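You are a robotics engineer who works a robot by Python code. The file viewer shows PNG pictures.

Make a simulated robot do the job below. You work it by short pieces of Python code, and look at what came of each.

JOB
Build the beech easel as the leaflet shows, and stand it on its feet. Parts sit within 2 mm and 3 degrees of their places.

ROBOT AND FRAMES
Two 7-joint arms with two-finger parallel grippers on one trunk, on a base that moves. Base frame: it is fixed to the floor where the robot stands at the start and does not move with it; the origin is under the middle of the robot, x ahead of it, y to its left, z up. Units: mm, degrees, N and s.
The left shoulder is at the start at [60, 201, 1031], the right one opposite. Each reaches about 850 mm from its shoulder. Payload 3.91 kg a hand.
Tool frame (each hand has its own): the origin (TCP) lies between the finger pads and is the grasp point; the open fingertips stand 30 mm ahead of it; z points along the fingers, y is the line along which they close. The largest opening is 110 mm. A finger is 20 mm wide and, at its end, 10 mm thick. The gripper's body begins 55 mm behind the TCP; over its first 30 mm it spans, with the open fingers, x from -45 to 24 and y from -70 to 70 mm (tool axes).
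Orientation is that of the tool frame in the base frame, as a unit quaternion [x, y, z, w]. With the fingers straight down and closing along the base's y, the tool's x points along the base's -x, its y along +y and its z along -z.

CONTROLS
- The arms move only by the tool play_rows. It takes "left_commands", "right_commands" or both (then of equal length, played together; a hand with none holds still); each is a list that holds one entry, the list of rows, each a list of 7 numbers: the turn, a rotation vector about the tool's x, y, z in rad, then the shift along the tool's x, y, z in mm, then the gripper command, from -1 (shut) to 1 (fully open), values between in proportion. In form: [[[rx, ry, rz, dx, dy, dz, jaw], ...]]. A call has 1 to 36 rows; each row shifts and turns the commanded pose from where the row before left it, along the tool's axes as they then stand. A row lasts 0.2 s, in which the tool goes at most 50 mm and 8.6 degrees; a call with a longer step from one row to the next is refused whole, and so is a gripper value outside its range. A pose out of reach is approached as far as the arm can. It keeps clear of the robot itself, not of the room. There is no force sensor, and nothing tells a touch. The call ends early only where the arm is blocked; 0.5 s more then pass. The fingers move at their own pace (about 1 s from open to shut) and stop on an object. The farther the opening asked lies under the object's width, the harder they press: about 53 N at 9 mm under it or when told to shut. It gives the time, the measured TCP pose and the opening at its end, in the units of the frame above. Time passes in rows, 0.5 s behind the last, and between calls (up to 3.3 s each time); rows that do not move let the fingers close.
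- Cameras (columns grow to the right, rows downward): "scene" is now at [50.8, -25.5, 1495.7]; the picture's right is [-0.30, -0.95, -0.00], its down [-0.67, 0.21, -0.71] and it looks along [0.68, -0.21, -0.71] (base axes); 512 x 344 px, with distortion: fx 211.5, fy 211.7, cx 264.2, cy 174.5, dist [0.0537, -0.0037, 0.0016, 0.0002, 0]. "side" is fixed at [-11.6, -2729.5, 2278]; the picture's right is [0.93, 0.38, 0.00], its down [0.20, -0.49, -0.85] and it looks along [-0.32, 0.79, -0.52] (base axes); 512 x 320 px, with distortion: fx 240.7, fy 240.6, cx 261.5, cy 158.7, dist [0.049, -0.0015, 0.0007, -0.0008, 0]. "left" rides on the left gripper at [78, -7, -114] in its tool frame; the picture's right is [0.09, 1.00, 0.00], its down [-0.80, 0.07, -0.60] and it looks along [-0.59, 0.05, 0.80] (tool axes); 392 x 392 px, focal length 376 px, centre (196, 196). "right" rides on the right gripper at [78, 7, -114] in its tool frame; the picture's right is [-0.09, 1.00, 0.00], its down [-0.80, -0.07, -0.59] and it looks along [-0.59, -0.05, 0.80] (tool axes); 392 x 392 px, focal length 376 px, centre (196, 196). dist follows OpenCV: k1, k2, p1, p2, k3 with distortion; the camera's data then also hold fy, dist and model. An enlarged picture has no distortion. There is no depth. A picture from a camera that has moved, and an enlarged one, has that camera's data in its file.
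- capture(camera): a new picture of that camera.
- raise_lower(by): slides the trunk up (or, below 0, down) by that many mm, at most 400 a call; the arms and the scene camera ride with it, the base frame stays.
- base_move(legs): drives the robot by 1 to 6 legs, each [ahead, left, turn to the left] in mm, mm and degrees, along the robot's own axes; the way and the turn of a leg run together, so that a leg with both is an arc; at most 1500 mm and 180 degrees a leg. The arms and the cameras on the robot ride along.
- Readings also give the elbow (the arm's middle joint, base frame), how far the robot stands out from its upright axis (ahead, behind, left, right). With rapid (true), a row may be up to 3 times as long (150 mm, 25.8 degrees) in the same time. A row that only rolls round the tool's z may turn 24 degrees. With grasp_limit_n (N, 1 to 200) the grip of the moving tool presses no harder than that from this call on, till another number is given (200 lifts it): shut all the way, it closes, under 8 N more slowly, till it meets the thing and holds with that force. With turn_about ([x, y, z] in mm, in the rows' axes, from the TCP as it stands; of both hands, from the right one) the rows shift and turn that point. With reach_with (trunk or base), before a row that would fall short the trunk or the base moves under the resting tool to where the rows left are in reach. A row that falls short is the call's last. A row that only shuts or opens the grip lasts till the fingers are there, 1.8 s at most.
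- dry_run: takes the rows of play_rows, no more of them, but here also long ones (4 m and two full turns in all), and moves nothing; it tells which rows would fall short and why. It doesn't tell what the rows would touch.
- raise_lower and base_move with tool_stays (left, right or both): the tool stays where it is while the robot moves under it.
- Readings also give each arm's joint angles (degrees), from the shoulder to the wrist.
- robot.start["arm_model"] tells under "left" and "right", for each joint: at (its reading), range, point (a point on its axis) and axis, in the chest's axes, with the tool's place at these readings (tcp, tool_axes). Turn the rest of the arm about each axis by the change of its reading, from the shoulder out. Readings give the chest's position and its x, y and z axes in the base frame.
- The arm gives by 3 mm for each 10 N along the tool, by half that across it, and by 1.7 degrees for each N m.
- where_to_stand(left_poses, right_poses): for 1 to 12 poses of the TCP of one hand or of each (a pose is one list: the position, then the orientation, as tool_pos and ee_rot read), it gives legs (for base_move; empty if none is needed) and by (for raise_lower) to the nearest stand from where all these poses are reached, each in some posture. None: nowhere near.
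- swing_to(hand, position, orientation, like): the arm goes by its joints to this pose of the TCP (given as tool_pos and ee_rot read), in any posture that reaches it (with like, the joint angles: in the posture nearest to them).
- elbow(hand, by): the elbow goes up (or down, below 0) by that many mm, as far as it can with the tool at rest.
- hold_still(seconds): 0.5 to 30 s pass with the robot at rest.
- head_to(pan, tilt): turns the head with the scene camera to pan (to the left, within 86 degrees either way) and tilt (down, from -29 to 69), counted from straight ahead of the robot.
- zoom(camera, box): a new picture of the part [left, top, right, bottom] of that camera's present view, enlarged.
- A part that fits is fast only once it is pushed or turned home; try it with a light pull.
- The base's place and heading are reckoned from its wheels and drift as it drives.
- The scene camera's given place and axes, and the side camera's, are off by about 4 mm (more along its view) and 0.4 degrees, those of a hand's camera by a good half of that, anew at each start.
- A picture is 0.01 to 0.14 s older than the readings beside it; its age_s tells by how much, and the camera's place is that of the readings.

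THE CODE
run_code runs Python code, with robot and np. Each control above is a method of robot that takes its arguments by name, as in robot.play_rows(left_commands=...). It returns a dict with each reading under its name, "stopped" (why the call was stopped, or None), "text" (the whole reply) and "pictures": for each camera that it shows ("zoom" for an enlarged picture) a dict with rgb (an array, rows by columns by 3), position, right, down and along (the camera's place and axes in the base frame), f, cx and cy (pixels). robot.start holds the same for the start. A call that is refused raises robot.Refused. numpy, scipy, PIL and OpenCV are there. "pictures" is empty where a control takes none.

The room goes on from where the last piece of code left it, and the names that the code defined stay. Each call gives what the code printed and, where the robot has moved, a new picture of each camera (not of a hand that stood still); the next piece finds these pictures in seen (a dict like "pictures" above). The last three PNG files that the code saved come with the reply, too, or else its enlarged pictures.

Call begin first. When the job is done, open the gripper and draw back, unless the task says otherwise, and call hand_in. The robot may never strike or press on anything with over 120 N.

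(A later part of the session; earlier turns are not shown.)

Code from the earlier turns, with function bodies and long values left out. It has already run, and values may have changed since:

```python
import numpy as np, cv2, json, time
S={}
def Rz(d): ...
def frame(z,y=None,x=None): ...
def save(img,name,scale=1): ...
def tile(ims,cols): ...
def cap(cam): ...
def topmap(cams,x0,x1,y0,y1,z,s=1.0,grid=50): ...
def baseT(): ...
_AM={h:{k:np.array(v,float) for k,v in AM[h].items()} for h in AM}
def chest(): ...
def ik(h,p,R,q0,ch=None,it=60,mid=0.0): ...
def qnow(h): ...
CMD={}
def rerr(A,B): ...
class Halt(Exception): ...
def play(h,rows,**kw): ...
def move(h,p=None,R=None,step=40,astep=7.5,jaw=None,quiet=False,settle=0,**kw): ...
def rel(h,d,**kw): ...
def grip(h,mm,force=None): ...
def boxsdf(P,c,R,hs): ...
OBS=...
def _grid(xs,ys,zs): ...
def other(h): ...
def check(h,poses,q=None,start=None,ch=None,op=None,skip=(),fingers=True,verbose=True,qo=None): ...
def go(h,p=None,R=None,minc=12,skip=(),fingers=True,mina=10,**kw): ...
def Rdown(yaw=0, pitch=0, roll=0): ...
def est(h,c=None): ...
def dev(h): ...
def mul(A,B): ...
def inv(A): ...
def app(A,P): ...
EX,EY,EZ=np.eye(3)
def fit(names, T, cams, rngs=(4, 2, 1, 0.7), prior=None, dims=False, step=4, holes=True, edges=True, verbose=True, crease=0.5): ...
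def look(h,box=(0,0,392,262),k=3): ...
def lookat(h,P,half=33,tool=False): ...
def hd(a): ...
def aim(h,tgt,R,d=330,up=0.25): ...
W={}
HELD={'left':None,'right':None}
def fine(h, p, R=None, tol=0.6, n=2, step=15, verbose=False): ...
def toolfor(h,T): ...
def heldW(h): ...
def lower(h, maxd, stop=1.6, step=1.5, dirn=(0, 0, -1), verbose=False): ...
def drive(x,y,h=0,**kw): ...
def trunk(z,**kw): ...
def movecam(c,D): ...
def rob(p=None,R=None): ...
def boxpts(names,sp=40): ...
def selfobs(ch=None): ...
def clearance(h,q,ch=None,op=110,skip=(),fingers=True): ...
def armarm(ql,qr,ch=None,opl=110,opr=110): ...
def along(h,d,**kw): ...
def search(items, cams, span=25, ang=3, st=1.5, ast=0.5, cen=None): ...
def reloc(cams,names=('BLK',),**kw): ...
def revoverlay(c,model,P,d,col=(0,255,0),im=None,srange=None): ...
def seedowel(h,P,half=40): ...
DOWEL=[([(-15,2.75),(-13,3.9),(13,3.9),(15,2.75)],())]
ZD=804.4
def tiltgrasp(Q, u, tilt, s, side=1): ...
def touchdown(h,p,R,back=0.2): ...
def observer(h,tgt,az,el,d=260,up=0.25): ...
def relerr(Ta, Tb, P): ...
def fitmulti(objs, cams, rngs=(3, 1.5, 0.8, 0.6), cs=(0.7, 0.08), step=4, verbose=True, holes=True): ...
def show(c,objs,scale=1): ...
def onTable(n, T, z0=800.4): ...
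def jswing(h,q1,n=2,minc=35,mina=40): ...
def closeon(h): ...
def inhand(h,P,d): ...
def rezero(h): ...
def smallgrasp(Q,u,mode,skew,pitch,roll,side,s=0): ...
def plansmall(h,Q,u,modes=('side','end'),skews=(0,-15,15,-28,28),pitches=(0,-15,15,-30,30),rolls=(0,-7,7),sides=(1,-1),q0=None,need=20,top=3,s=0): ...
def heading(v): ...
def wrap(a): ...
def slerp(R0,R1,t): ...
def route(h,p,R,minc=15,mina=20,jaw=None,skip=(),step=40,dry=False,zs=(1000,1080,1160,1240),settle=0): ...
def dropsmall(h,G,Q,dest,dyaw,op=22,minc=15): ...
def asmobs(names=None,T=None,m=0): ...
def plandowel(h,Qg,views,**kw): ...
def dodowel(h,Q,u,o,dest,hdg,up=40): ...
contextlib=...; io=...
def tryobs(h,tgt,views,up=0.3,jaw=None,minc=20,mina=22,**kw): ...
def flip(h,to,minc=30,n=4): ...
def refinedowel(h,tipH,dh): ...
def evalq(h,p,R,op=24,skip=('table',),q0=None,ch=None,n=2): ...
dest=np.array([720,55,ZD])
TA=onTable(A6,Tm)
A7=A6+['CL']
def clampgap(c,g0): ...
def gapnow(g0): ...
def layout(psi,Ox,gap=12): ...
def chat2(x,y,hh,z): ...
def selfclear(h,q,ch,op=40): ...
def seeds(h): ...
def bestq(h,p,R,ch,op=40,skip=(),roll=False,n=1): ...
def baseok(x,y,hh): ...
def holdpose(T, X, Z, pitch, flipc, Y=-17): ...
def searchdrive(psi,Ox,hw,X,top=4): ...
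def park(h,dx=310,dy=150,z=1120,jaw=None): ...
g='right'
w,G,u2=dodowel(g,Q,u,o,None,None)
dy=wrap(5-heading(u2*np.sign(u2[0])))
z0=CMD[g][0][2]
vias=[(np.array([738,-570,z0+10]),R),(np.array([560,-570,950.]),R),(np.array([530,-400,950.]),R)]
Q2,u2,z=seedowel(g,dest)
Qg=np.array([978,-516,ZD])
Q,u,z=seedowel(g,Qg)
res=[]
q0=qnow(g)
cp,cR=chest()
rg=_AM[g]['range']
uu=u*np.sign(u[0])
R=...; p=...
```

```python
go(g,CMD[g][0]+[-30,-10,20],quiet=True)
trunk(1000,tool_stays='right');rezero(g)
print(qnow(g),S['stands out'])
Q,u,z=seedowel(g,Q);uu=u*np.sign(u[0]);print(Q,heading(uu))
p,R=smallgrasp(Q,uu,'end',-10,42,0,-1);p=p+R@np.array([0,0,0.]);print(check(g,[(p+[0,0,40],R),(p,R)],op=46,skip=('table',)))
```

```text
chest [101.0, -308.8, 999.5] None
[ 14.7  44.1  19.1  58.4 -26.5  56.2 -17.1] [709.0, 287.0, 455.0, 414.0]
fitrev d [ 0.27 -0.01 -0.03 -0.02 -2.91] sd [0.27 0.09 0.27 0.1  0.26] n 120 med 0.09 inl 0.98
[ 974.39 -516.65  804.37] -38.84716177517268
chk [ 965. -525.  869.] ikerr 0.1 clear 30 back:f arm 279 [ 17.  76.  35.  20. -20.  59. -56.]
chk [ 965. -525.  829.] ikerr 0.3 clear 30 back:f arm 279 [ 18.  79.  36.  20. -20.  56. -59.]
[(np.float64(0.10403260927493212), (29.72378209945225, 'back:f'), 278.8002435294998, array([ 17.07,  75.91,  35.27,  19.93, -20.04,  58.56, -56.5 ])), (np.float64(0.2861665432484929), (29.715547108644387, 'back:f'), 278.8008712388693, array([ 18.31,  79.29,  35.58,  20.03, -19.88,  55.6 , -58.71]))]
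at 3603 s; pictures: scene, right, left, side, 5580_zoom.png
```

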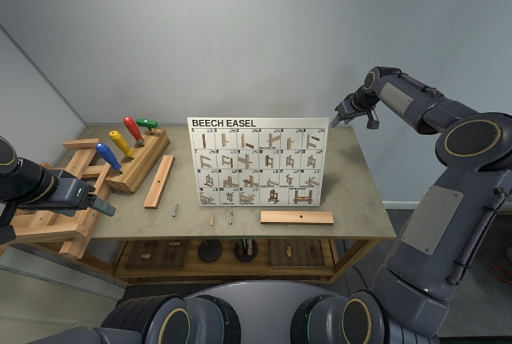

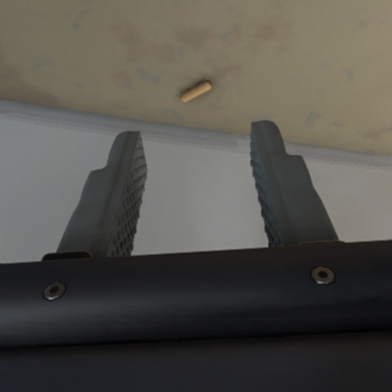

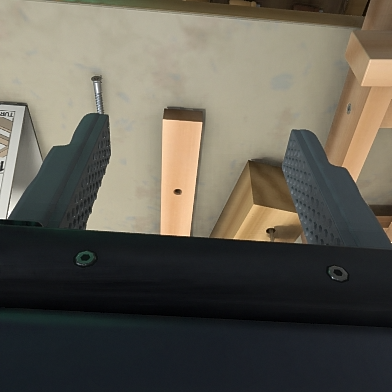

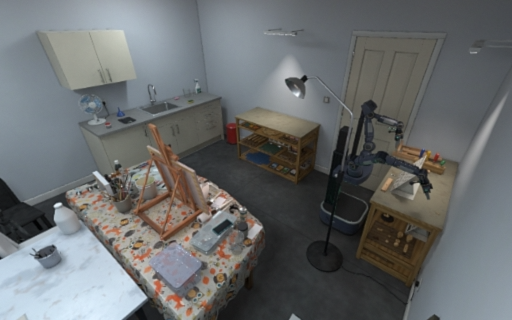

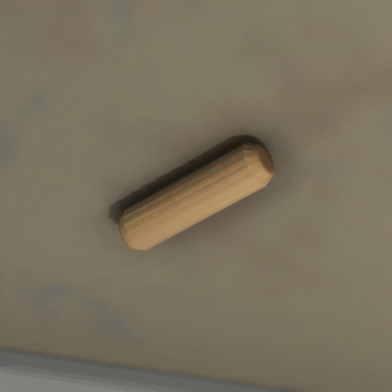

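```python
go(g,p+[0,0,40],R,jaw=46,quiet=True,minc=10,settle=1);rezero(g);touchdown(g,p,R)
w=grip(g,0,force=7);w=grip(g,0,force=18);play(g,[[0,0,0,0,0,0,-1]]*2);G=est(g);print(S['right_opening'])
rel(g,[0,0,10],step=5,quiet=True,settle=1)
z=lookat(g,[8,0,26],70,tool=True);save(z['rgb'],'a.png',2);print(S['right_opening'])
```

```text
right cmd [ 964.36 -522.53  831.91] err [ 1.7  -3.68 -2.67] ang [0.3  0.16 0.02] open 46.4
touch: travel 3 give 2.15 z-plan -0.99
xy err [ 0.81 -0.05 -0.22]
right opening 29.5
right opening 29.3
29.3
29.3
at 3614 s; pictures: scene, right, side, a.png
```

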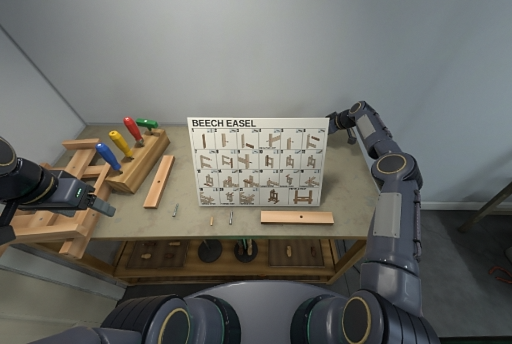

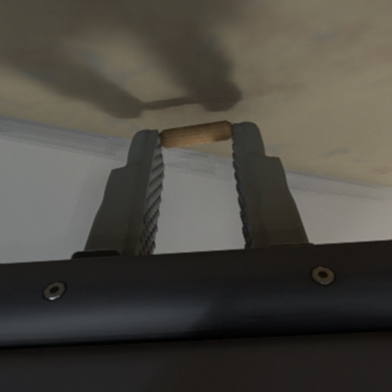

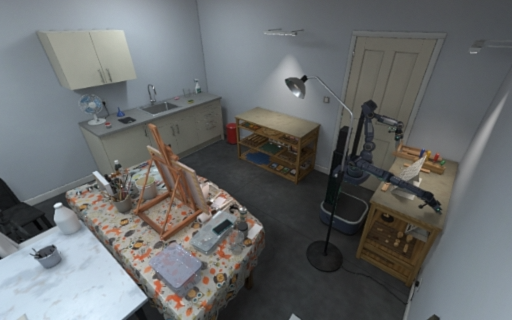

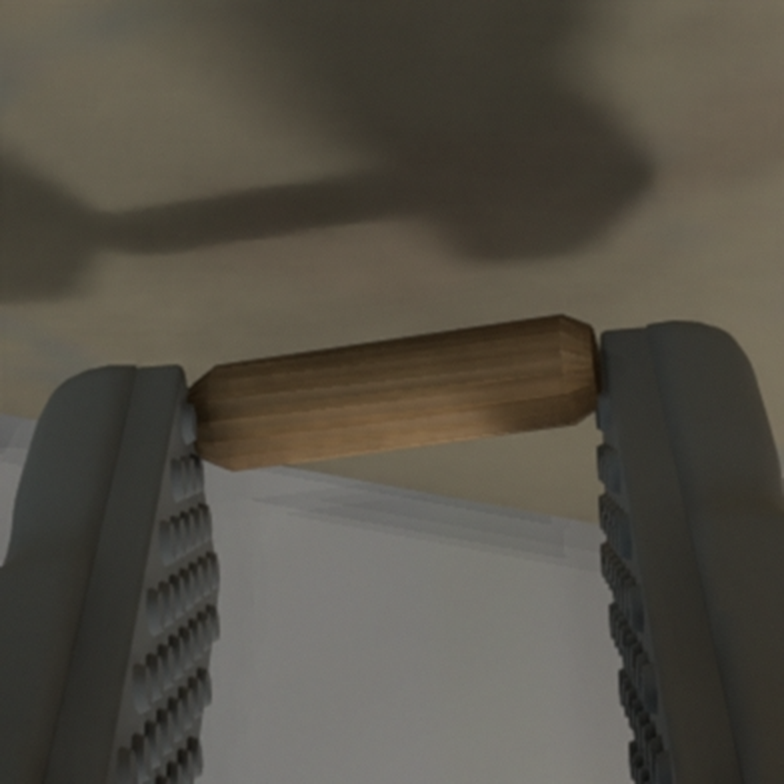

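```python
dest=np.array([700,-580,ZD]);pd=G[0]+(dest-Q)
print(check(g,[(CMD[g][0]+[0,0,20],G[1]),(pd+[0,0,30],G[1]),(pd,G[1])],skip=('table',)))
rel(g,[0,0,18],step=10,quiet=True);go(g,pd+[0,0,28],step=25,quiet=True,minc=12,settle=1);rezero(g)
move(g,CMD[g][0]+(pd+[0,0,2.5]-est(g)[0]),step=8,quiet=True,settle=1);t,g_=lower(g,7,stop=1.1,step=1);print(t,g_)
rel(g,[0,0,max(0,g_-0.5)],quiet=True);grip(g,46,force=200);rel(g,[0,0,15],step=8,quiet=True);rel(g,[-20,-20,75],step=25,quiet=True)
Q,u,o=plandowel(g,dest,[(0,65,290),(20,60,290)])
```

```text
chk [ 964. -523.  861.] ikerr 0.3 clear 36 back:f arm 279 [ 18.  76.  34.  22. -19.  56. -56.]
chk [ 691. -589.  859.] ikerr 0.1 clear 52 lamp:85 arm 279 [ 63.  39.  48. 103. -13.  25. -65.]
chk [ 691. -589.  829.] ikerr 0.0 clear 51 lamp:85 arm 279 [ 63.  43.  46. 103. -14.  22. -66.]
[(np.float64(0.2985695740838307), (35.961626090532945, 'back:f'), 278.80081144080594, array([ 17.67,  75.6 ,  34.17,  22.47, -18.9 ,  56.21, -56.43])), (np.float64(0.07682030467838653), (51.51013558249144, 'lamp:85'), 278.8030922336081, array([ 63.16,  38.83,  47.8 , 102.92, -12.53,  24.87, -64.6 ])), (np.float64(0.005920550692461082), (51.41819849865922, 'lamp:85'), 278.81868842633037, array([ 62.56,  42.73,  45.53, 102.85, -14.32,  21.78, -65.83]))]
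3 1.4519055547701782
right opening 46.0
fitrev d [-0.09  0.06 -0.04 -0.02 -0.21] sd [0.13 0.04 0.27 0.1  0.21] n 120 med 0.08 inl 1.00
dowel [ 701.55 -582.66  804.36] 140.9286297742083
  plan ['side', 0, 0, 0, 1, 22.0] clear 47 leaf:69 [ 19.  42.  13.  85. -35.  55.  50.]
  plan ['side', 0, -15, 0, 1, 22.0] clear 61 leaf:69 [ 23.  49.  16.  71. -25.  73.  40.]
  plan ['side', 0, 15, 0, 1, 22.0] clear 40 leaf:69 [ 12.  37.   6.  97. -51.  40.  68.]
at 3627 s; pictures: scene, right, side, a.png
```

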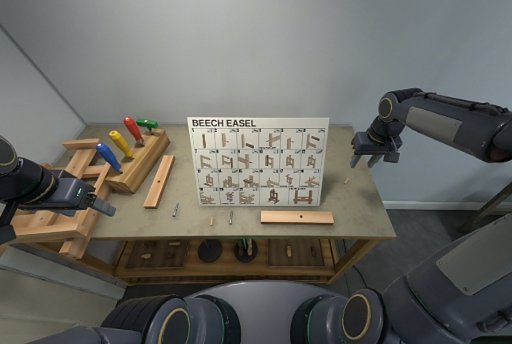

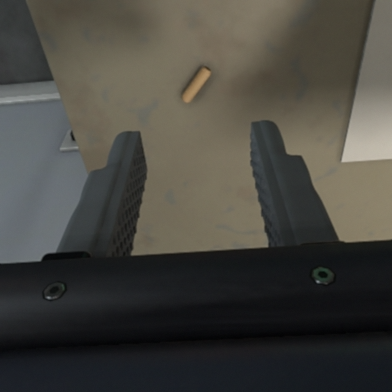

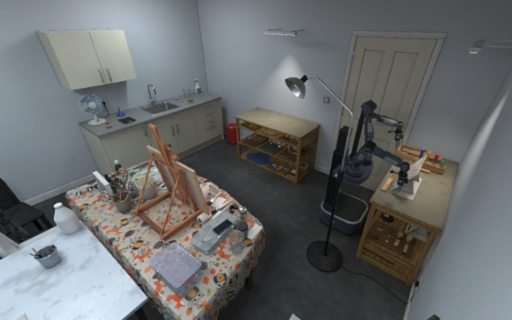

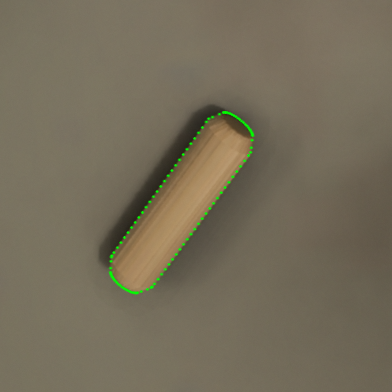

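```python
w,G,u2=dodowel(g,Q,u,o,None,None);print(w,u2)
trunk(1115);rezero(g)
dy=wrap(5-heading(u2*np.sign(u2[0])));print(dy);R=Rz(dy)@G[1]
vias=[(np.array([560,-570,960.]),R),(np.array([530,-400,950.]),R)]
for p_,R_ in vias: go(g,p_,R_,quiet=True,minc=12)
dest=np.array([535,-35,ZD]);dropsmall(g,G,Q,dest,dy,op=22,minc=15)
rezero(g);Q2,u2,z=seedowel(g,dest);print(Q2,heading(u2));save(revoverlay(z,DOWEL,Q2,u2),'a.png');DW2=(Q2,u2)
```

```text
touch: travel 6 give 2.70 z-plan -0.84
xy err [-0.66 -0.3  -0.27]
right opening 7.0
right opening 7.0
7.0 [-0.77  0.63  0.  ]
chest [100.7, -309.8, 1116.4] None
44.34725657554554
right opening 21.5
fitrev d [ 0.01 -0.04 -0.21 -0.02  0.44] sd [0.11 0.03 0.27 0.1  0.18] n 120 med 0.06 inl 1.00
[534.87 -37.78 804.19] -175.0387700278863
at 3657 s; pictures: scene, right, left, side, b.png, a.png
```

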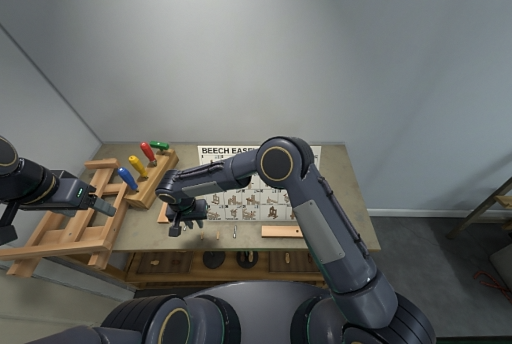

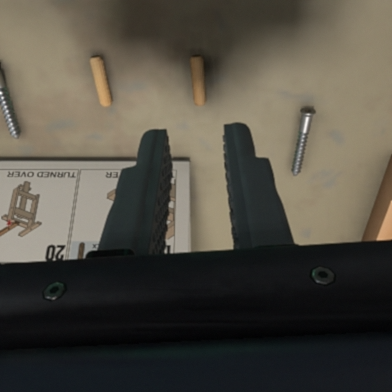

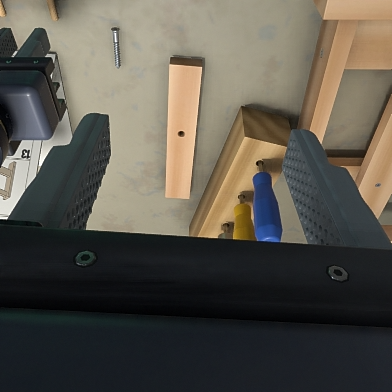

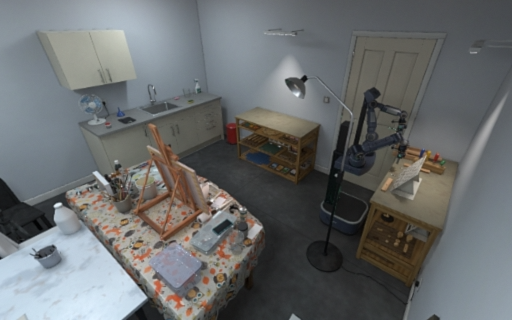

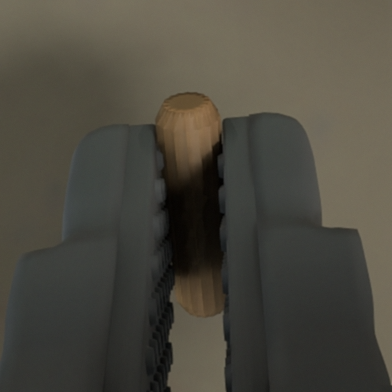

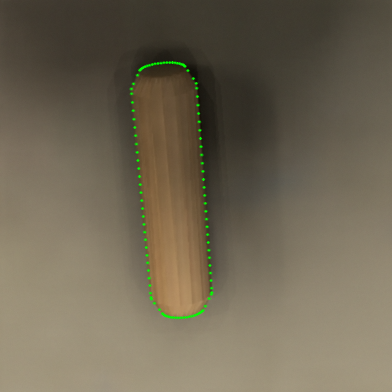

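```python
park('right',dy=200,z=1130);park('left',dx=300,dy=170,z=1130)
drive(115,75,0)
c=tryobs('left',[660,280,850],[(5,55,420),(10,50,420),(0,55,380)],jaw=100)
c=look('left',k=2);D=reloc([c],('BLK',),span=15,ang=2);c=movecam(c,D)
Dd=search([(A7,TA)],[c],span=6,ang=1);Tn=fit(A7,mul(Dd,TA),[c],rngs=(2,1,.7),prior=[3,3,.3,.05,.05,1],holes=False);print(relerr(Tn,TA,[0,0,186]))
save(show(c,[(A7,Tn),('BLK',W['BLK'])]),'a.png')
```

```text
base [115.45  86.2    0.3 ] None [343.0, 287.0, 394.0, 377.0]
view 5 55 420 [ -6.5   8.5  11.6 114.5 -33.4  53.2  39.3]
search 0.5 [-3.  0.  0.]
fit ['BLK'] d [ 0.91 -0.29 -0.84 -0.02 -0.05 -0.23] sd [0.18 0.05 0.23 0.05 0.04 0.03] n 203 med 0.07 inl 0.82 
reloc: turn -0.27 shift at landmark [2.07 0.2  0.  ] base [116.95  89.55   0.04]
search -0.5 [1.5 0.  0. ]
fit ['UL', 'LR', 'TR', 'UR', 'MA', 'LE', 'CL'] d [-0.04 -0.37 -0.18 -0.04 -0.04  0.13] sd [0.15 0.09 0.18 0.04 0.04 0.02] n 562 med 0.16 inl 0.68 
(array([ 1.58,  0.56, -0.21]), array([-0.04, -0.04, -0.37]))
at 3666 s; pictures: scene, right, left, side, a.png
```

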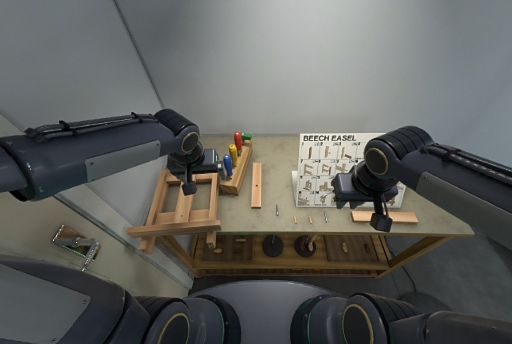

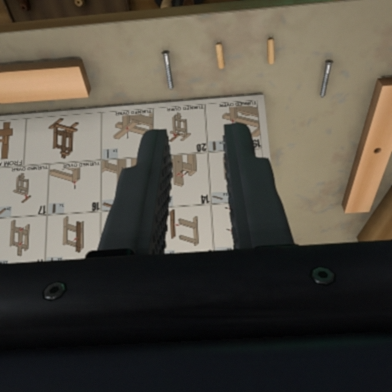

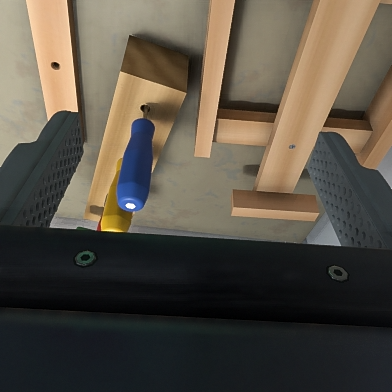

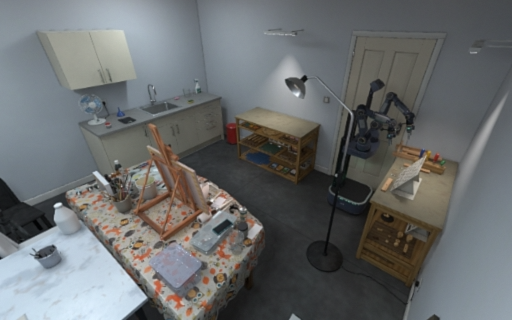

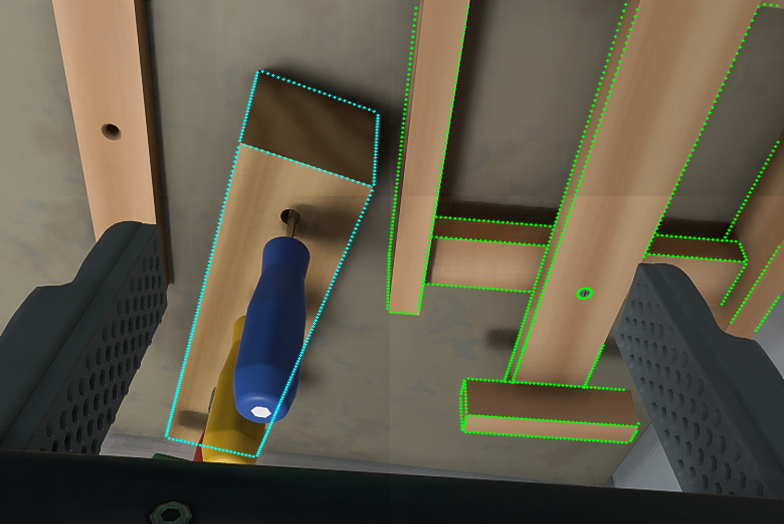

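```python
TA=onTable(A7,Tn);W['A']=TA
OBS['shelf']=(np.array([-1100,320,450.]),np.eye(3),np.array([520,260,450.]))
def baseok(x,y,hh):
    C=np.array([[a,b,0] for a,b in ((300,200),(300,-200),(200,297),(200,-297),(-290,290),(-290,-290),(-290,0))],float)@Rz(hh).T+[x,y,0]
    C[:,2]=200
    return min(491-C[:,0].max(),540-C[:,1].max(),boxsdf(C,*OBS['shelf']).min()-20)
def tiltR(d,tl,side=1):
    t=np.radians(tl);return frame(d*np.sin(t)-EZ*np.cos(t),x=(-d*np.cos(t)-EZ*np.sin(t))*side)
def searchwork(psi,Ox,hw,X,top=3):
    T=layout(psi,Ox);asmobs(A7,T);hh=other(hw);d=T[1][:,2]
    Rt=tiltR(d,35);poses=[(app(T,[X,-15,-5])-Rt@np.array([-14,0,42.]),Rt),(app(T,[X,0,-32]),frame(d,x=EZ)),(app(T,[X,0,-110]),frame(d,x=EZ))]
    holds=[(X,155,pt,1) for pt in (20,0)];cand=[]
    for x in range(-300,151,50):
        for y in range(-300,251,50):
            for b in range(-45,76,15):
                if baseok(x,y,b)<20: continue
                for z in (1000,1120):
                    ch=chat2(x,y,b,z);sh={k:ch[0]+ch[1]@np.array([58,201*(1 if k=='left' else -1),0]) for k in ('left','right')}
                    wr=np.array([p-R[:,2]*205 for p,R in poses]);dw=np.linalg.norm(wr-sh[hw],axis=1);sp=boxsdf(wr,*selfobs(ch)['platform'])-45
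                    if dw.min()<280 or dw.max()>600 or sp.min()<30: continue
                    dh_=[np.linalg.norm(holdpose(T,*o)[0]-holdpose(T,*o)[1][:,2]*205-sh[hh]) for o in holds]
                    if min(dh_)>610: continue
                    cand.append((min(sp.min(),80)-abs(dw.mean()-450)*.1-max(0,min(dh_)-560)*.5,x,y,b,z,[o for o,v in zip(holds,dh_) if v<610]))
    cand.sort(key=lambda t:-t[0]);res=[]
    for c in cand[:48:6]:
        ch=chat2(*c[1:5]);w=[bestq(hw,p,R,ch,40,skip=('a_UL','a_UR')) for p,R in poses[:2]]
        if not all(w): continue
        o=c[5][0];hq=bestq(hh,*holdpose(T,*o),ch,20,skip=('a_UL','a_UR','a_LR','table'))
        if not hq: continue
        aa=min(armarm(*((k[0][1],hq[0][1]) if hw=='left' else (hq[0][1],k[0][1])),ch,30,30) for k in w)
        res.append((min(k[0][0] for k in w)+hq[0][0]+min(aa,50)*.5,c[1:5],o,w,hq[0],aa))
    res.sort(key=lambda t:-t[0]);print('psi',psi,hw,'X',X,'cands',len(cand))
    for r in res[:top]:
        print('  %.0f'%r[0],r[1],r[2],'H',r[4][1].round(),'m%.0f cl%.0f %s'%(r[4][2],*r[4][3]),'aa %.0f'%r[5])
        for k in r[3]: print('        W',k[0][1].round(),'m%.0f cl%.0f %s sc%.0f'%(k[0][2],*k[0][3],k[0][4]))
OBS_=dict(OBS)
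for hw in ('right','left'):
    for X in (-110,110): searchwork(25,400,hw,X,2)
asmobs(A7,TA)
```

```text
psi 25 right X -110 cands 2
  101 (100, -100, 60, 1000) (-110, 155, 20, 1) H [-15.  75.  19.  42. 141. -56.   1.] m23 cl26 a_LE:52 aa -41
        W [-10.  72.  50.  85. -98.  92. 120.] m23 cl55 a_LE:f sc195
        W [-54.  88. -15.  80. -92.  86. -27.] m29 cl46 a_LE:f sc81
psi 25 right X 110 cands 14
  169 (-150, 150, -15, 1120) (110, 155, 20, 1) H [   3.   70.   -9.   56.  -35.   40. -123.] m48 cl26 a_LE:52 aa 99
        W [  -2.   86.   49.   83. -115.   47.   58.] m32 cl56 a_LE:f sc189
        W [ -3. 101.  21.  81. 147.  67. -35.] m17 cl38 table:f sc134
  162 (-150, 50, -15, 1000) (110, 155, 20, 1) H [  14.   52.    3.   61.  -41.   50. -133.] m39 cl26 a_LE:52 aa 76
        W [ -15.   89.   68.   72. -110.   66.   50.] m29 cl55 a_LE:f sc184
        W [  0. 109.  57.  85. 154.  56. -74.] m9 cl37 table:f sc109
psi 25 left X -110 cands 47
  180 (100, -100, 75, 1000) (-110, 155, 20, 1) H [ 17.  60.  38.  69. -77.  70. -92.] m45 cl26 a_LE:46 aa 105
        W [-18.  50.  15.  97. -52.  17.  19.] m55 cl55 a_LE:f sc171
        W [ 17.  81.  33. 105. 135.  51. -40.] m29 cl46 a_LE:f sc138
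  180 (100, -100, 60, 1120) (-110, 155, 20, 1) H [   5.   90.   53.   48. -100.   73.  -97.] m28 cl26 a_LE:52 aa 106
        W [-12.  56.  -4. 108.   1. -12. -31.] m44 cl55 a_LE:f sc168
        W [ 19.  87.   7. 100. 131.  77. -27.] m31 cl46 a_LE:f sc112
psi 25 left X 110 cands 31
  173 (50, -200, 60, 1000) (110, 155, 20, 1) H [  11.   58.   25.   65.  -65.   59. -113.] m56 cl26 a_LE:46 aa 97
        W [-34.  52.   4.  96. -67.  20.  58.] m56 cl55 a_LE:f sc130
        W [ 23. 104.  53. 105. -30. -59. 101.] m14 cl37 table:f sc96
  171 (50, -250, 60, 1000) (110, 155, 20, 1) H [  17.   76.   61.   49.  -96.   79. -115.] m36 cl26 a_LE:52 aa 86
        W [-26.  53.   7.  90. -60.  20.  43.] m62 cl55 a_LE:f sc151
        W [ 29. 106.  60. 101. -32. -47.  97.] m12 cl38 table:f sc88
at 3666 s; pictures: none, as the robot has not moved
```

```python
h='left';Tg=layout(25,398);Tg=(Tg[0],Tg[1]);print(Tg[0])
GM=(np.array([0,-38,186.]),frame([0,1,0],x=[0,0,-1]))
pG,RG=mul(TA,GM);pD,RD_=mul(Tg,GM);print(pG,pD)
asmobs([],None)
for t in np.linspace(0,1,6):
    T=mul((pG+(pD-pG)*t,slerp(RG,RD_,t)),inv(GM));P=app(T,boxpts(A7,6))
    print('%.1f'%t,{k:round(float(boxsdf(P,*o).min())) for k,o in (('blk',(W['BLK'][0],W['BLK'][1],np.array([137,35.1,34.8]))),('wall',OBS['leftwall']),('handle',OBS['handle']),('FL',OBS['FL']),('plat',selfobs()['platform']))})
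asmobs(A7,TA)
check(h,[(pG+[0,0,90],RG),(pG,RG),(pD,RD_)],op=74,skip=tuple(k for k in OBS if k.startswith('a_')));
# where is the left wall, at bench height?
save(topmap([cap('left')],700,1050,380,600,800.4,s=0.5,grid=20),'a.png')
```

```text
[398.   292.07 828.4 ]
[604.71 401.02 866.4 ] [566.57 370.68 866.4 ]
0.0 {'blk': 15, 'wall': 19, 'handle': 104, 'FL': 138, 'plat': 109}
0.2 {'blk': 13, 'wall': 23, 'handle': 93, 'FL': 130, 'plat': 110}
0.4 {'blk': 12, 'wall': 20, 'handle': 86, 'FL': 119, 'plat': 92}
0.6 {'blk': 11, 'wall': 18, 'handle': 81, 'FL': 108, 'plat': 70}
0.8 {'blk': 11, 'wall': 16, 'handle': 81, 'FL': 98, 'plat': 51}
1.0 {'blk': 12, 'wall': 15, 'handle': 85, 'FL': 88, 'plat': 34}
chk [605. 401. 956.] ikerr 0.0 clear 72 leftwall:85 arm 279 [ 15.  35.   4.  94. -29.  51.  11.]
chk [605. 401. 866.] ikerr 0.0 clear 36 table:f arm 279 [ 16.  46.   1.  94. -33.  39.  14.]
chk [567. 371. 866.] ikerr 0.0 clear 36 table:f arm 279 [  8.  43.  -6. 104. -30.  32.  37.]
at 3666 s; pictures: a.png
```

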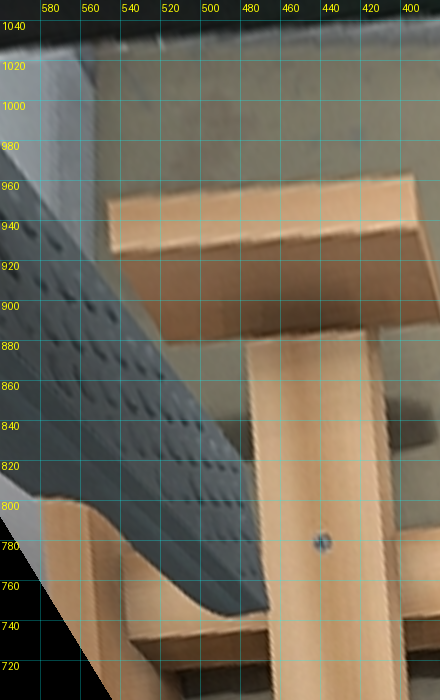

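```python
sk=('a_MA',)
route(h,pG+[0,0,90],RG,jaw=74,minc=15,settle=2);rezero(h)
c=look(h,k=2);TA=onTable(A7,fit(A7,TA,[c],rngs=(3,1.5,.7),prior=[3,3,.3,.05,.05,1],holes=False));pG,RG=mul(TA,GM);print(pG)
fine(h,pG+[0,0,40],RG);rel(h,[0,0,-40],step=12,quiet=True,settle=1)
w=grip(h,0,force=200);play(h,[[0,0,0,0,0,0,-1]]*2);print(dev(h))
HELD[h]=(A7,mul(inv(est(h)),TA));asmobs([],None)
rel(h,[0,0,10],step=2.5,quiet=True,settle=2);print(dev(h),heldW(h)[0]-TA[0],rerr(heldW(h)[1],TA[1]))
c=look(h,k=2);Th=fit(A7,heldW(h),[c],rngs=(3,1.5,.7),prior=[2,2,2,1,1,1],holes=False);print(app(Th,[[-110,28,0],[110,28,0],[110,28,340],[-110,28,340]]))
```

```text
fit ['UL', 'LR', 'TR', 'UR', 'MA', 'LE', 'CL'] d [-0.2   0.25 -0.42 -0.01 -0.02  0.1 ] sd [0.12 0.03 0.1  0.04 0.05 0.04] n 254 med 0.09 inl 0.67 
[604.51 401.2  866.4 ]
left opening 51.4
(array([-0.38,  0.03,  1.16]), array([-0.15, -0.11,  0.02]))
(array([-0.67,  0.64,  0.44]), array([-0.18,  0.03,  0.13])) [-0.36  0.24  9.75] [-0.03  0.14  0.11]
fit ['UL', 'LR', 'TR', 'UR', 'MA', 'LE', 'CL'] d [ 1.92  1.15 -3.48 -0.26  0.02 -0.06] sd [0.07 0.09 0.09 0.05 0.19 0.05] n 97 med 0.03 inl 0.82 
[[411.65 497.31 806.33]
 [429.47 278.04 807.37]
 [768.35 305.58 806.24]
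 [750.53 524.86 805.2 ]]
at 3675 s; pictures: scene, left, side, 5668_zoom.png, 5669_zoom.png, 5670_zoom.png
```

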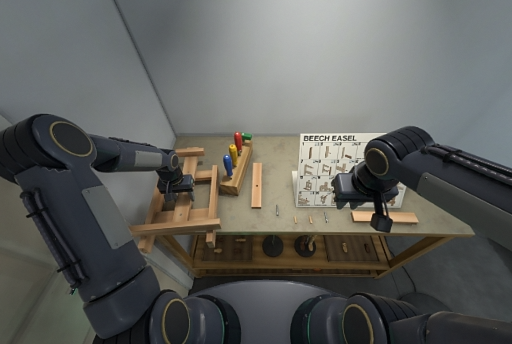

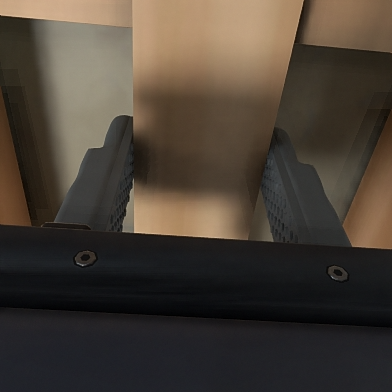

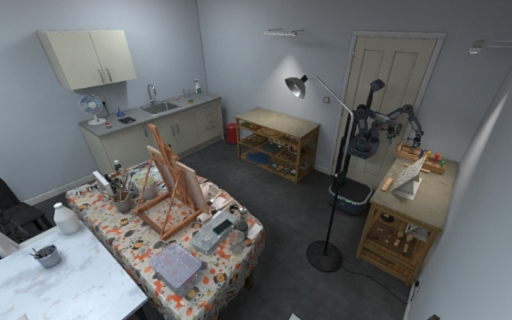

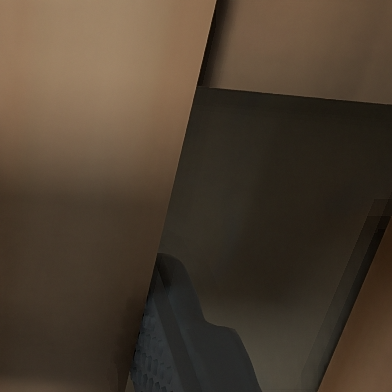

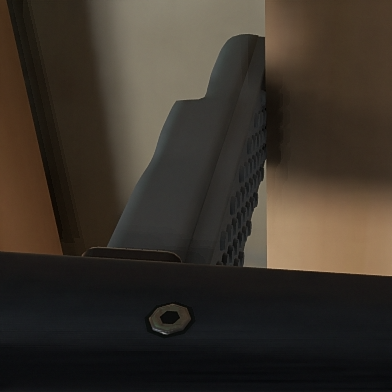

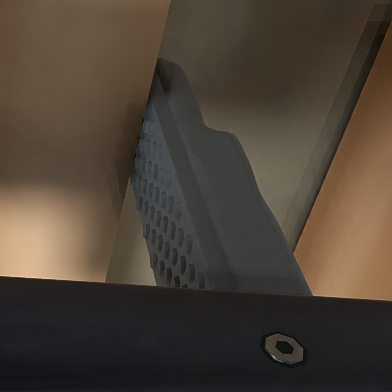

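```python
pD,RD_=toolfor(h,Tg);up=CMD[h][0][2]-pD[2]
move(h,pD+[0,0,up],RD_,step=6,astep=2.5,quiet=True,settle=2);print(dev(h))
t,g_=lower(h,18,stop=4.0,step=1.5,verbose=False);print(t,g_,heldW(h)[0],dev(h))
rel(h,[0,0,max(0,dev(h)[0][2]-0.7)],quiet=True,settle=1);Tn=onTable(A7,heldW(h))
grip(h,74);HELD[h]=None;along(h,-70,step=15,quiet=True,settle=2);rezero(h)
TA=Tn;asmobs(A7,TA)
c=tryobs(h,app(TA,[30,-20,260]),[(20,60,400),(15,60,380)],jaw=100)
c=look(h,k=2);(TA,Tb),cs=fitmulti([(A7,TA,[3,3,.25,.05,.05,1]),('BLK',W['BLK'],[2,2,.3,.05,.05,.5])],[c],holes=False,rngs=(4,2,1,.7));TA=onTable(A7,TA);W['A']=TA;asmobs(A7,TA)
print(TA[0],heading(TA[1][:,2]));save(show(cs[0],[(A7,TA),('BLK',Tb)]),'a.png')
```

```text
(array([0.53, 1.19, 0.96]), array([-0.07,  0.19, -0.29]))
15.0 4.1925213829082395 [396.27 293.18 827.13] (array([-1.29,  0.02,  5.15]), array([ 0.16, -0.01, -0.33]))
left opening 74.6
view 20 60 400 [ -5.8  11.4  -1.  107.2 -28.9  56.5  38.1]
  obj ['UL', 'LR', 'TR', 'UR', 'MA', 'LE', 'CL'] d [0.99 0.02 0.05 0.01 0.02 0.01] n 600 med 0.18 inl 0.82
  obj ['BLK'] d [-1.12  0.32 -0.12 -0.   -0.01  0.07] n 72 med 0.06 inl 0.85
  cams [[0.08, -0.04, 0.24, -0.04, -0.06, -0.0]]
[397.46 293.34 828.4 ] 24.696436775375304
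at 3688 s; pictures: scene, left, side, a.png
```

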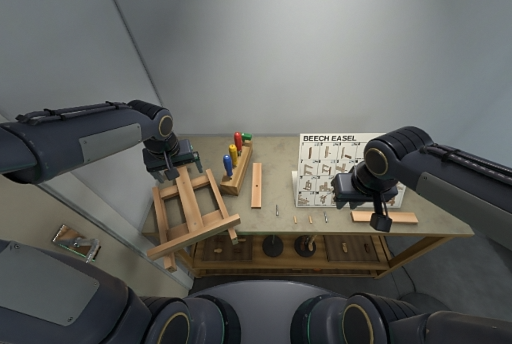

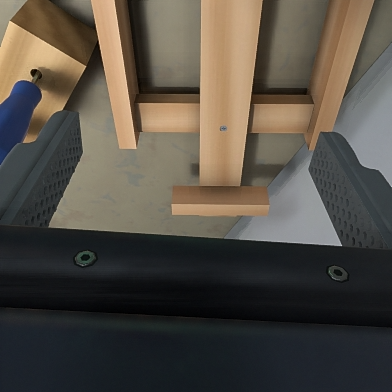

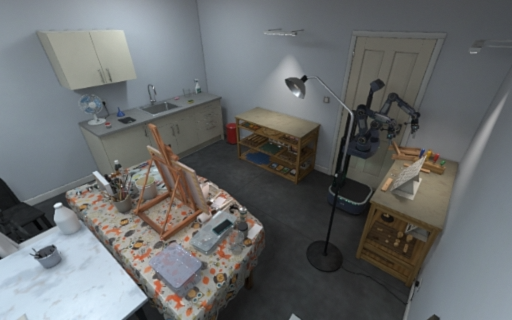

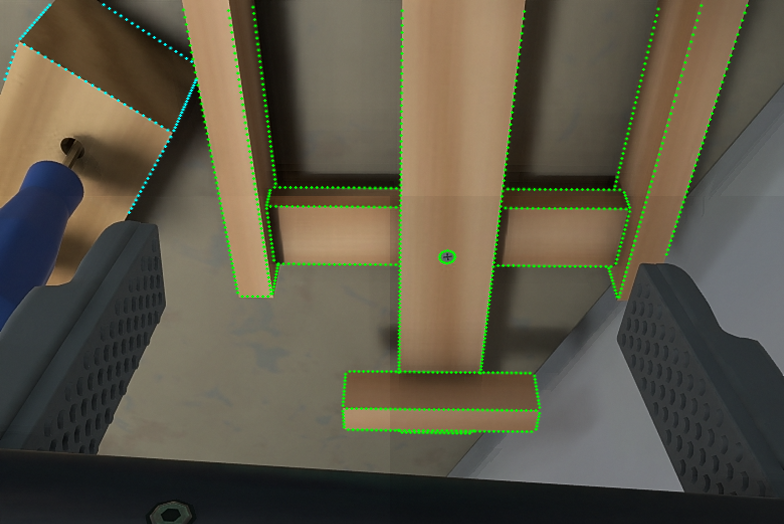

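```python
park('right',dx=200,dy=430,z=1130,jaw=40)
Qg=np.array([535,-35,ZD]);p,R=tiltgrasp(Qg,hd(5),35,-11,1);evalq(h,p,R,n=3)
Rv=Rdown(5,12);pv=aim(h,Qg,Rv,290,0.3);print(pv);grip(h,24)
print(route(h,pv,Rv,dry=True,minc=18,zs=(1080,1160)))
```

```text
[-44.  76.   9.  99. -99.  49. 140.] m 32 cl 52 leaf:f elb [ 413.  105. 1271.]
     [-32.  80.  22.  99.  73. -61. -43.] m 38 cl 52 leaf:f elb [ 458.  147. 1236.]
     [-70.  79. -22.  99. -74.  21. 137.] m 35 cl 52 leaf:f elb [ 290.   19. 1284.]
[483.71 -39.99 954.47]
left opening 23.5
([(array([483.71, -39.99, 954.47]), array([[-0.97, -0.09,  0.21],
       [-0.09,  1.  ,  0.02],
       [-0.21,  0.  , -0.98]]))], array([-45.51,  54.85,   7.23,  97.62, -42.35,  45.16,  87.96]))
at 3691 s; pictures: scene, right, left, side
```

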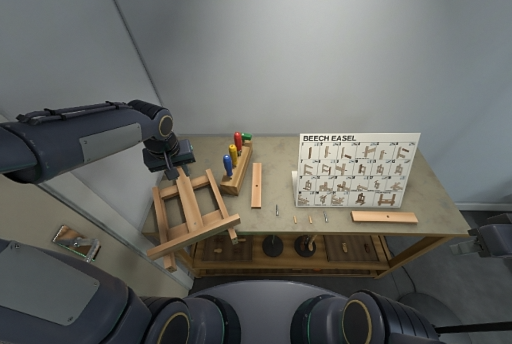

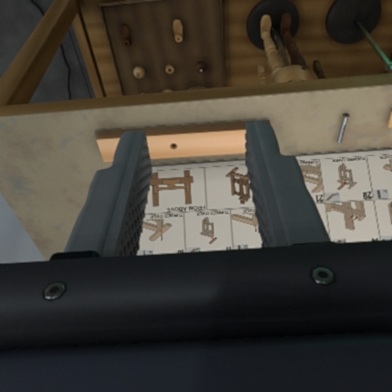

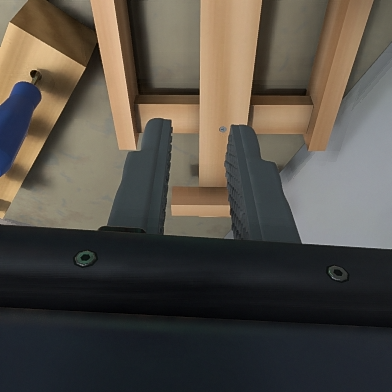

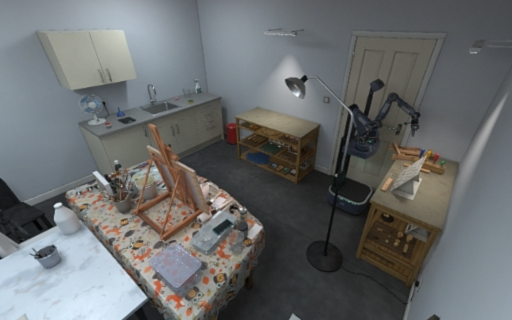

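```python
lib=r'''
def pickdowel3(h,Qg,hdg=5,vp=12,tl=35,s=-11):
    Qg=np.array([Qg[0],Qg[1],ZD]);Rv=Rdown(hdg,vp);grip(h,24,force=200)
    route(h,aim(h,Qg,Rv,290,0.3),Rv,minc=18,zs=(1080,1160),settle=2);rezero(h)
    Q,u,z=seedowel(h,Qg);u=u*np.sign(u@hd(hdg));print('dowel',Q,heading(u),qnow(h));im=revoverlay(z,DOWEL,Q,u)
    p,R=tiltgrasp(Q,u,tl,s,1)
    route(h,p+[0,0,45],R,minc=12,settle=1);print(rezero(h),qnow(h))
    touchdown(h,p,R);w=closeon(h);ce,dh=inhand(h,Q,u)
    rel(h,[0,0,10],step=5,quiet=True);rel(h,[0,0,60],step=20,quiet=True,settle=1)
    tipH=ce+15*dh;print('opening',w,tipH,dh)
    if not 5<w<8: raise Halt('odd width')
    r_=refinedowel(h,tipH,dh);tipH,dh=r_[0],r_[1];tipH[1]=0;save(tile([im,r_[2]],2),'a.png');print(tipH,dh)
    return tipH,dh
'''
open('/workdir/lib61.py','w').write(lib);exec(lib)
tipH,dh=pickdowel3(h,[535,-35])
```

```text
left opening 23.5
fitrev d [-0.03  0.01 -0.1  -0.04  0.05] sd [0.18 0.04 0.27 0.1  0.17] n 120 med 0.07 inl 1.00
dowel [538.01 -32.65 804.3 ] 4.950823150450016 [-45.4  54.5   7.2  98.1 -42.6  45.1  88. ]
[1.38 0.94 2.68] [-67.7  70.  -18.9 102.8 -70.6  25.  128.1]
touch: travel 4 give 2.02 z-plan 0.06
xy err [-1.51  1.05  0.16]
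left opening 6.6
left opening 6.6
opening 6.6 [-14.52   0.    42.59] [-0.82  0.    0.57]
fitrev d [ 0.1   0.08  0.11 -0.12  0.52] sd [0.26 0.12 0.48 0.27 0.4 ] n 27 med 0.06 inl 1.00
[-14.34   0.    42.82] [-0.82  0.    0.58]
at 3707 s; pictures: scene, left, side, a.png
```

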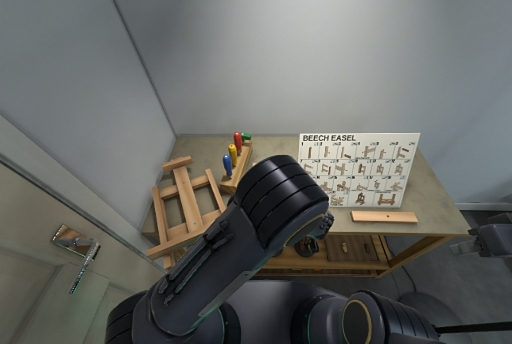

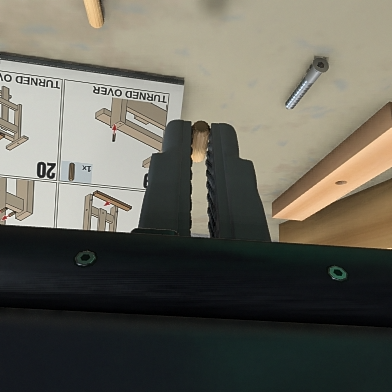

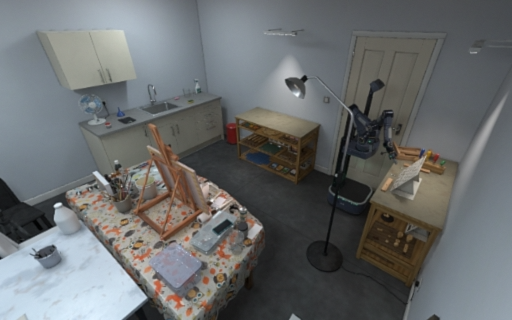

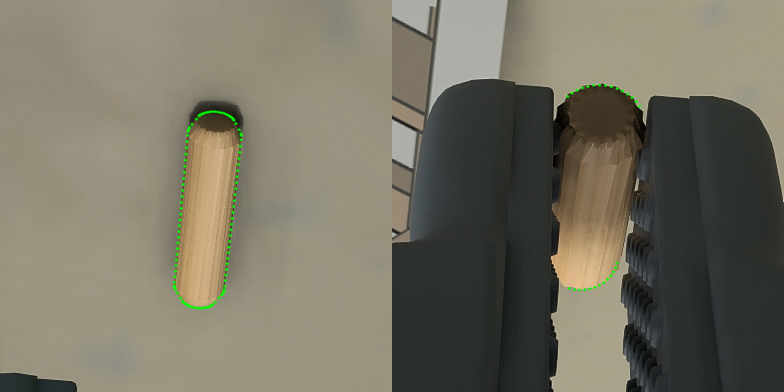

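```python
lib=r'''
QP={'left':np.array([-8,-4,12,125,-22,61,35.]),'right':np.array([8,-4,-12*-1,125,-22*-1,61,-35.])}
QP['right']=np.array([0,-4,8,125,-8,61,5.]);QP['left']=np.array([0,-4,-8,125,8,61,-5.])
def parkq(h,dx=310,dy=190,z=10,R=None):
    sg=1 if h=='left' else -1;p,R=rob([dx,sg*dy,chest()[0][2]+z],Rdown(0,10) if R is None else R);q,e=ik(h,p,R,QP[h]);return p,R,q
def park(h,jaw=None,**kw):
    p,R,q=parkq(h,**kw);route(h,p,R,jaw=jaw,minc=18,zs=(1040,1120,1200))
    if qnow(h)[5]<0: flip(h,40)
    if np.abs(qnow(h)-q).max()>28 or np.linalg.norm(CMD[h][0]-p)>5:
        with contextlib.redirect_stdout(io.StringIO()): jswing(h,q,n=int(np.ceil(np.abs(qnow(h)-q).max()/45)),minc=25,mina=20)
    rezero(h)
def basecheck(legs):
    b0=baseT();z=chest()[0][2];w=(1e9,'')
    for b1 in legs:
        b1=np.array(b1,float)
        for t in np.linspace(0,1,9)[1:]:
            b=b0+(b1-b0)*t;ch=chat2(*b,z)
            for h in ('left','right'): w=min(w,clearance(h,qnow(h),ch,S[h+'_opening'],('platform','shoulders','neck')))
            pc,pR,hs=selfobs(ch)['platform'];PP=_grid(np.linspace(-hs[0],hs[0],8),np.linspace(-hs[1],hs[1],14),[-hs[2],0,hs[2]])@pR.T+pc
            for k,o in OBS.items(): w=min(w,(float(boxsdf(PP,*o).min()),'platform-'+k))
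            w=min(w,(float(baseok(*b))+25,'base'))
        b0=b1
    return w
def basego(x,y,hh,minc=25):
    b=baseT()
    opts=[[(x,y,b[2]),(x,y,hh)],[(b[0],b[1],hh),(x,y,hh)]];sc=[basecheck(o) for o in opts];i=int(sc[1][0]>sc[0][0]+1);print('basego',sc)
    if sc[i][0]<minc: raise Halt('base way refused')
    for l in opts[i]:
        with contextlib.redirect_stdout(io.StringIO()): r=drive(*l) if (np.linalg.norm(np.array(l[:2])-baseT()[:2])>8 or abs(l[2]-baseT()[2])>0.5) else None
        if r is not None and r['stopped']: raise Halt('base stopped: %s'%r['stopped'])
    print('base',baseT())
'''
open('/workdir/lib62.py','w').write(lib);exec(lib)
go(h,CMD[h][0]+[-40,40,120],quiet=True);park('left');park('right');print(qnow('left'),qnow('right'),S['stands out'])
d=TA[1][:,2];Rt=tiltR(d,35);X=-110
for b in ((100,-100,60,1116),(100,-100,70,1116),(100,-100,70,1040),(120,-70,65,1116),(130,-110,70,1116)):
    ch=chat2(*b);print(b,'baseok %.0f'%baseok(*b[:3]))
    for nm,hh,(p,R),sk in (('dow','left',(app(TA,[X,-15,-5])-Rt@tipH,Rt),('a_UL',)),('foot','left',(app(TA,[X,0,-32]),frame(d,x=-EZ)),('a_UL',)),('foot-far','left',(app(TA,[X,0,-110]),frame(d,x=-EZ)),('a_UL',)),('hold20','right',holdpose(TA,X,153,20,1),('a_UL','a_LR','table')),('hold0n','right',holdpose(TA,X,153,8,0),('a_UL','a_LR','table'))):
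        for r in bestq(hh,p,R,ch,30,skip=sk,n=1): print('   ',nm,r[1].round(),'m%.0f cl%.0f %s sc%.0f'%(r[2],*r[3],r[4]))
```

```text
[ -9.   -8.5  10.8 124.8 -23.4  62.7  28.6] [  6.2  -8.8  25.1 125.1 -21.3  61.2  27.2] [345.0, 287.0, 392.0, 378.0]
(100, -100, 60, 1116) baseok 34
    dow [-11.  55.  -3. 109.   1. -11. -32.] m43 cl56 a_LE:f sc168
    foot [ 32.  89.  20. 101. -58. -65. -36.] m29 cl46 a_LE:f sc97
    foot-far [ 47.  89.  20. 111. -69. -64. -42.] m29 cl121 a_LE:f sc41
    hold20 [   5.   89.   53.   49. -100.   73.  -96.] m29 cl24 a_LE:52 sc189
    hold0n [  5.  94.  65.  38. -96.  80.  71.] m24 cl39 a_LE:66 sc175
(100, -100, 70, 1116) baseok 44
    dow [-19.  61.  -2. 101.   7.  -6. -38.] m51 cl56 a_LE:f sc173
    foot [ 25.  95.  25.  94. -60. -57. -35.] m23 cl46 a_LE:f sc117
    foot-far [  4.  88.  -6. 105. -48. -89. -20.] m26 cl121 a_LE:f sc83
    hold20 [ 15.  77.  40.  63. -90.  66. -88.] m41 cl24 a_LE:46 sc208
    hold0n [  6.  73.  16.  54. -50.  58.  72.] m45 cl39 a_LE:69 sc235
(100, -100, 70, 1040) baseok 44
    dow [-17.  50.   6. 102. -65.   8.  34.] m50 cl56 a_LE:f sc172
    foot [ 22.  84.  29. 105. -50. -56. -38.] m34 cl46 a_LE:f sc127
    foot-far [ 38.  84.  31. 116. -59. -54. -46.] m34 cl121 a_LE:f sc74
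    hold20 [ 12.  68.  39.  64. -82.  70. -91.] m45 cl24 a_LE:46 sc244
    hold0n [  3.  65.  16.  55. -46.  64.  70.] m51 cl39 a_LE:69 sc228
(120, -70, 65, 1116) baseok 17
    dow [-17.  56.  -3. 112.   1. -14. -30.] m40 cl56 a_LE:f sc142
    foot [ 29.  92.  20. 103. -58. -66. -39.] m26 cl46 a_LE:f sc89
    foot-far [ 46.  91.  20. 113. -70. -63. -45.] m27 cl114 platform sc30
    hold20 [ 12.  79.  44.  68. -95.  69. -84.] m39 cl24 a_LE:46 sc207
    hold0n [  0.  73.  16.  60. -52.  57.  77.] m45 cl39 a_LE:69 sc225
(130, -110, 70, 1116) baseok 14
    dow [-14.  58.   1. 103.   3.  -6. -39.] m49 cl56 a_LE:f sc184
    foot [  3.  87.  -2.  96. -47. -80. -15.] m31 cl46 a_LE:f sc134
    foot-far [ 12.  85.  -5. 106. -55. -86. -21.] m29 cl121 a_LE:f sc82
    hold20 [ 12.  79.  40.  61. -90.  68. -86.] m39 cl24 a_LE:52 sc210
    hold0n [  3.  75.  16.  53. -50.  59.  75.] m43 cl39 a_LE:69 sc229
at 3715 s; pictures: scene, right, left, side
```

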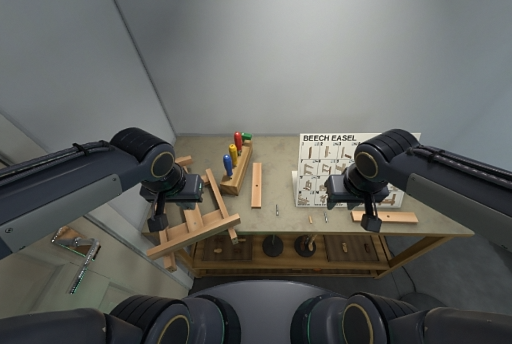

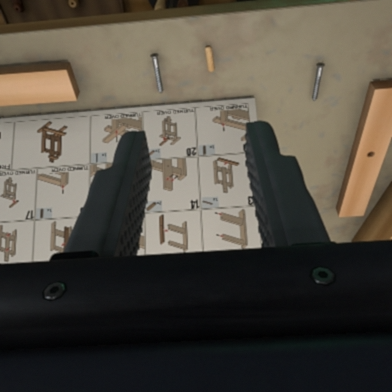

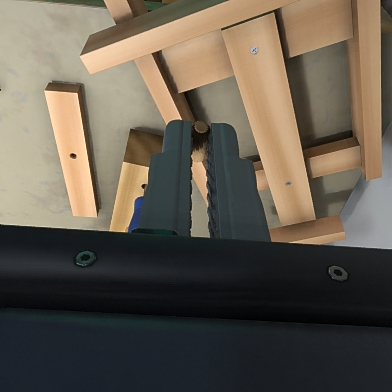

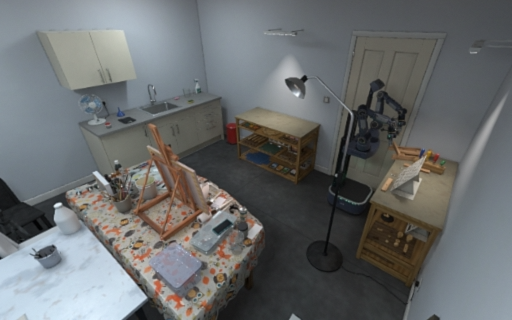

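```python
basego(100,-100,70)
trunk(1045)
g='right';c=tryobs(g,app(TA,[40,-20,190]),[(50,55,420),(70,55,400),(40,60,400)],jaw=100)
c=look(g,k=2);W['A']=TA
D=search([(A7,TA),('BLK',W['BLK'])],[c],span=18,ang=2.5);Tn=fit(A7,mul(D,TA),[c],rngs=(2,1,.7),prior=[3,3,.3,.05,.05,1],holes=False)
save(show(c,[(A7,Tn),('BLK',mul(mul(Tn,inv(TA)),W['BLK']))]),'a.png');print(relerr(Tn,TA,[0,0,186]))
```

```text
basego [(40.90808720355193, 'platform-a_UL'), (9.33736599353685, 'platform-a_UR')]
base [ 100.92 -101.51   69.44]
chest [71.0, -123.7, 1045.4] None
view 50 55 420 [  9.2   8.1  21.4  97.4 -32.8  68.4  39.5]
search 1.0 [-7.5  9.   0. ]
fit ['UL', 'LR', 'TR', 'UR', 'MA', 'LE', 'CL'] d [ 1.27  0.46 -0.9  -0.06 -0.04  0.05] sd [0.07 0.1  0.14 0.03 0.03 0.02] n 859 med 0.28 inl 0.58 
(array([-5.99,  8.16, -0.91]), array([-0.06, -0.04,  1.05]))
at 3724 s; pictures: scene, right, left, side, a.png
```

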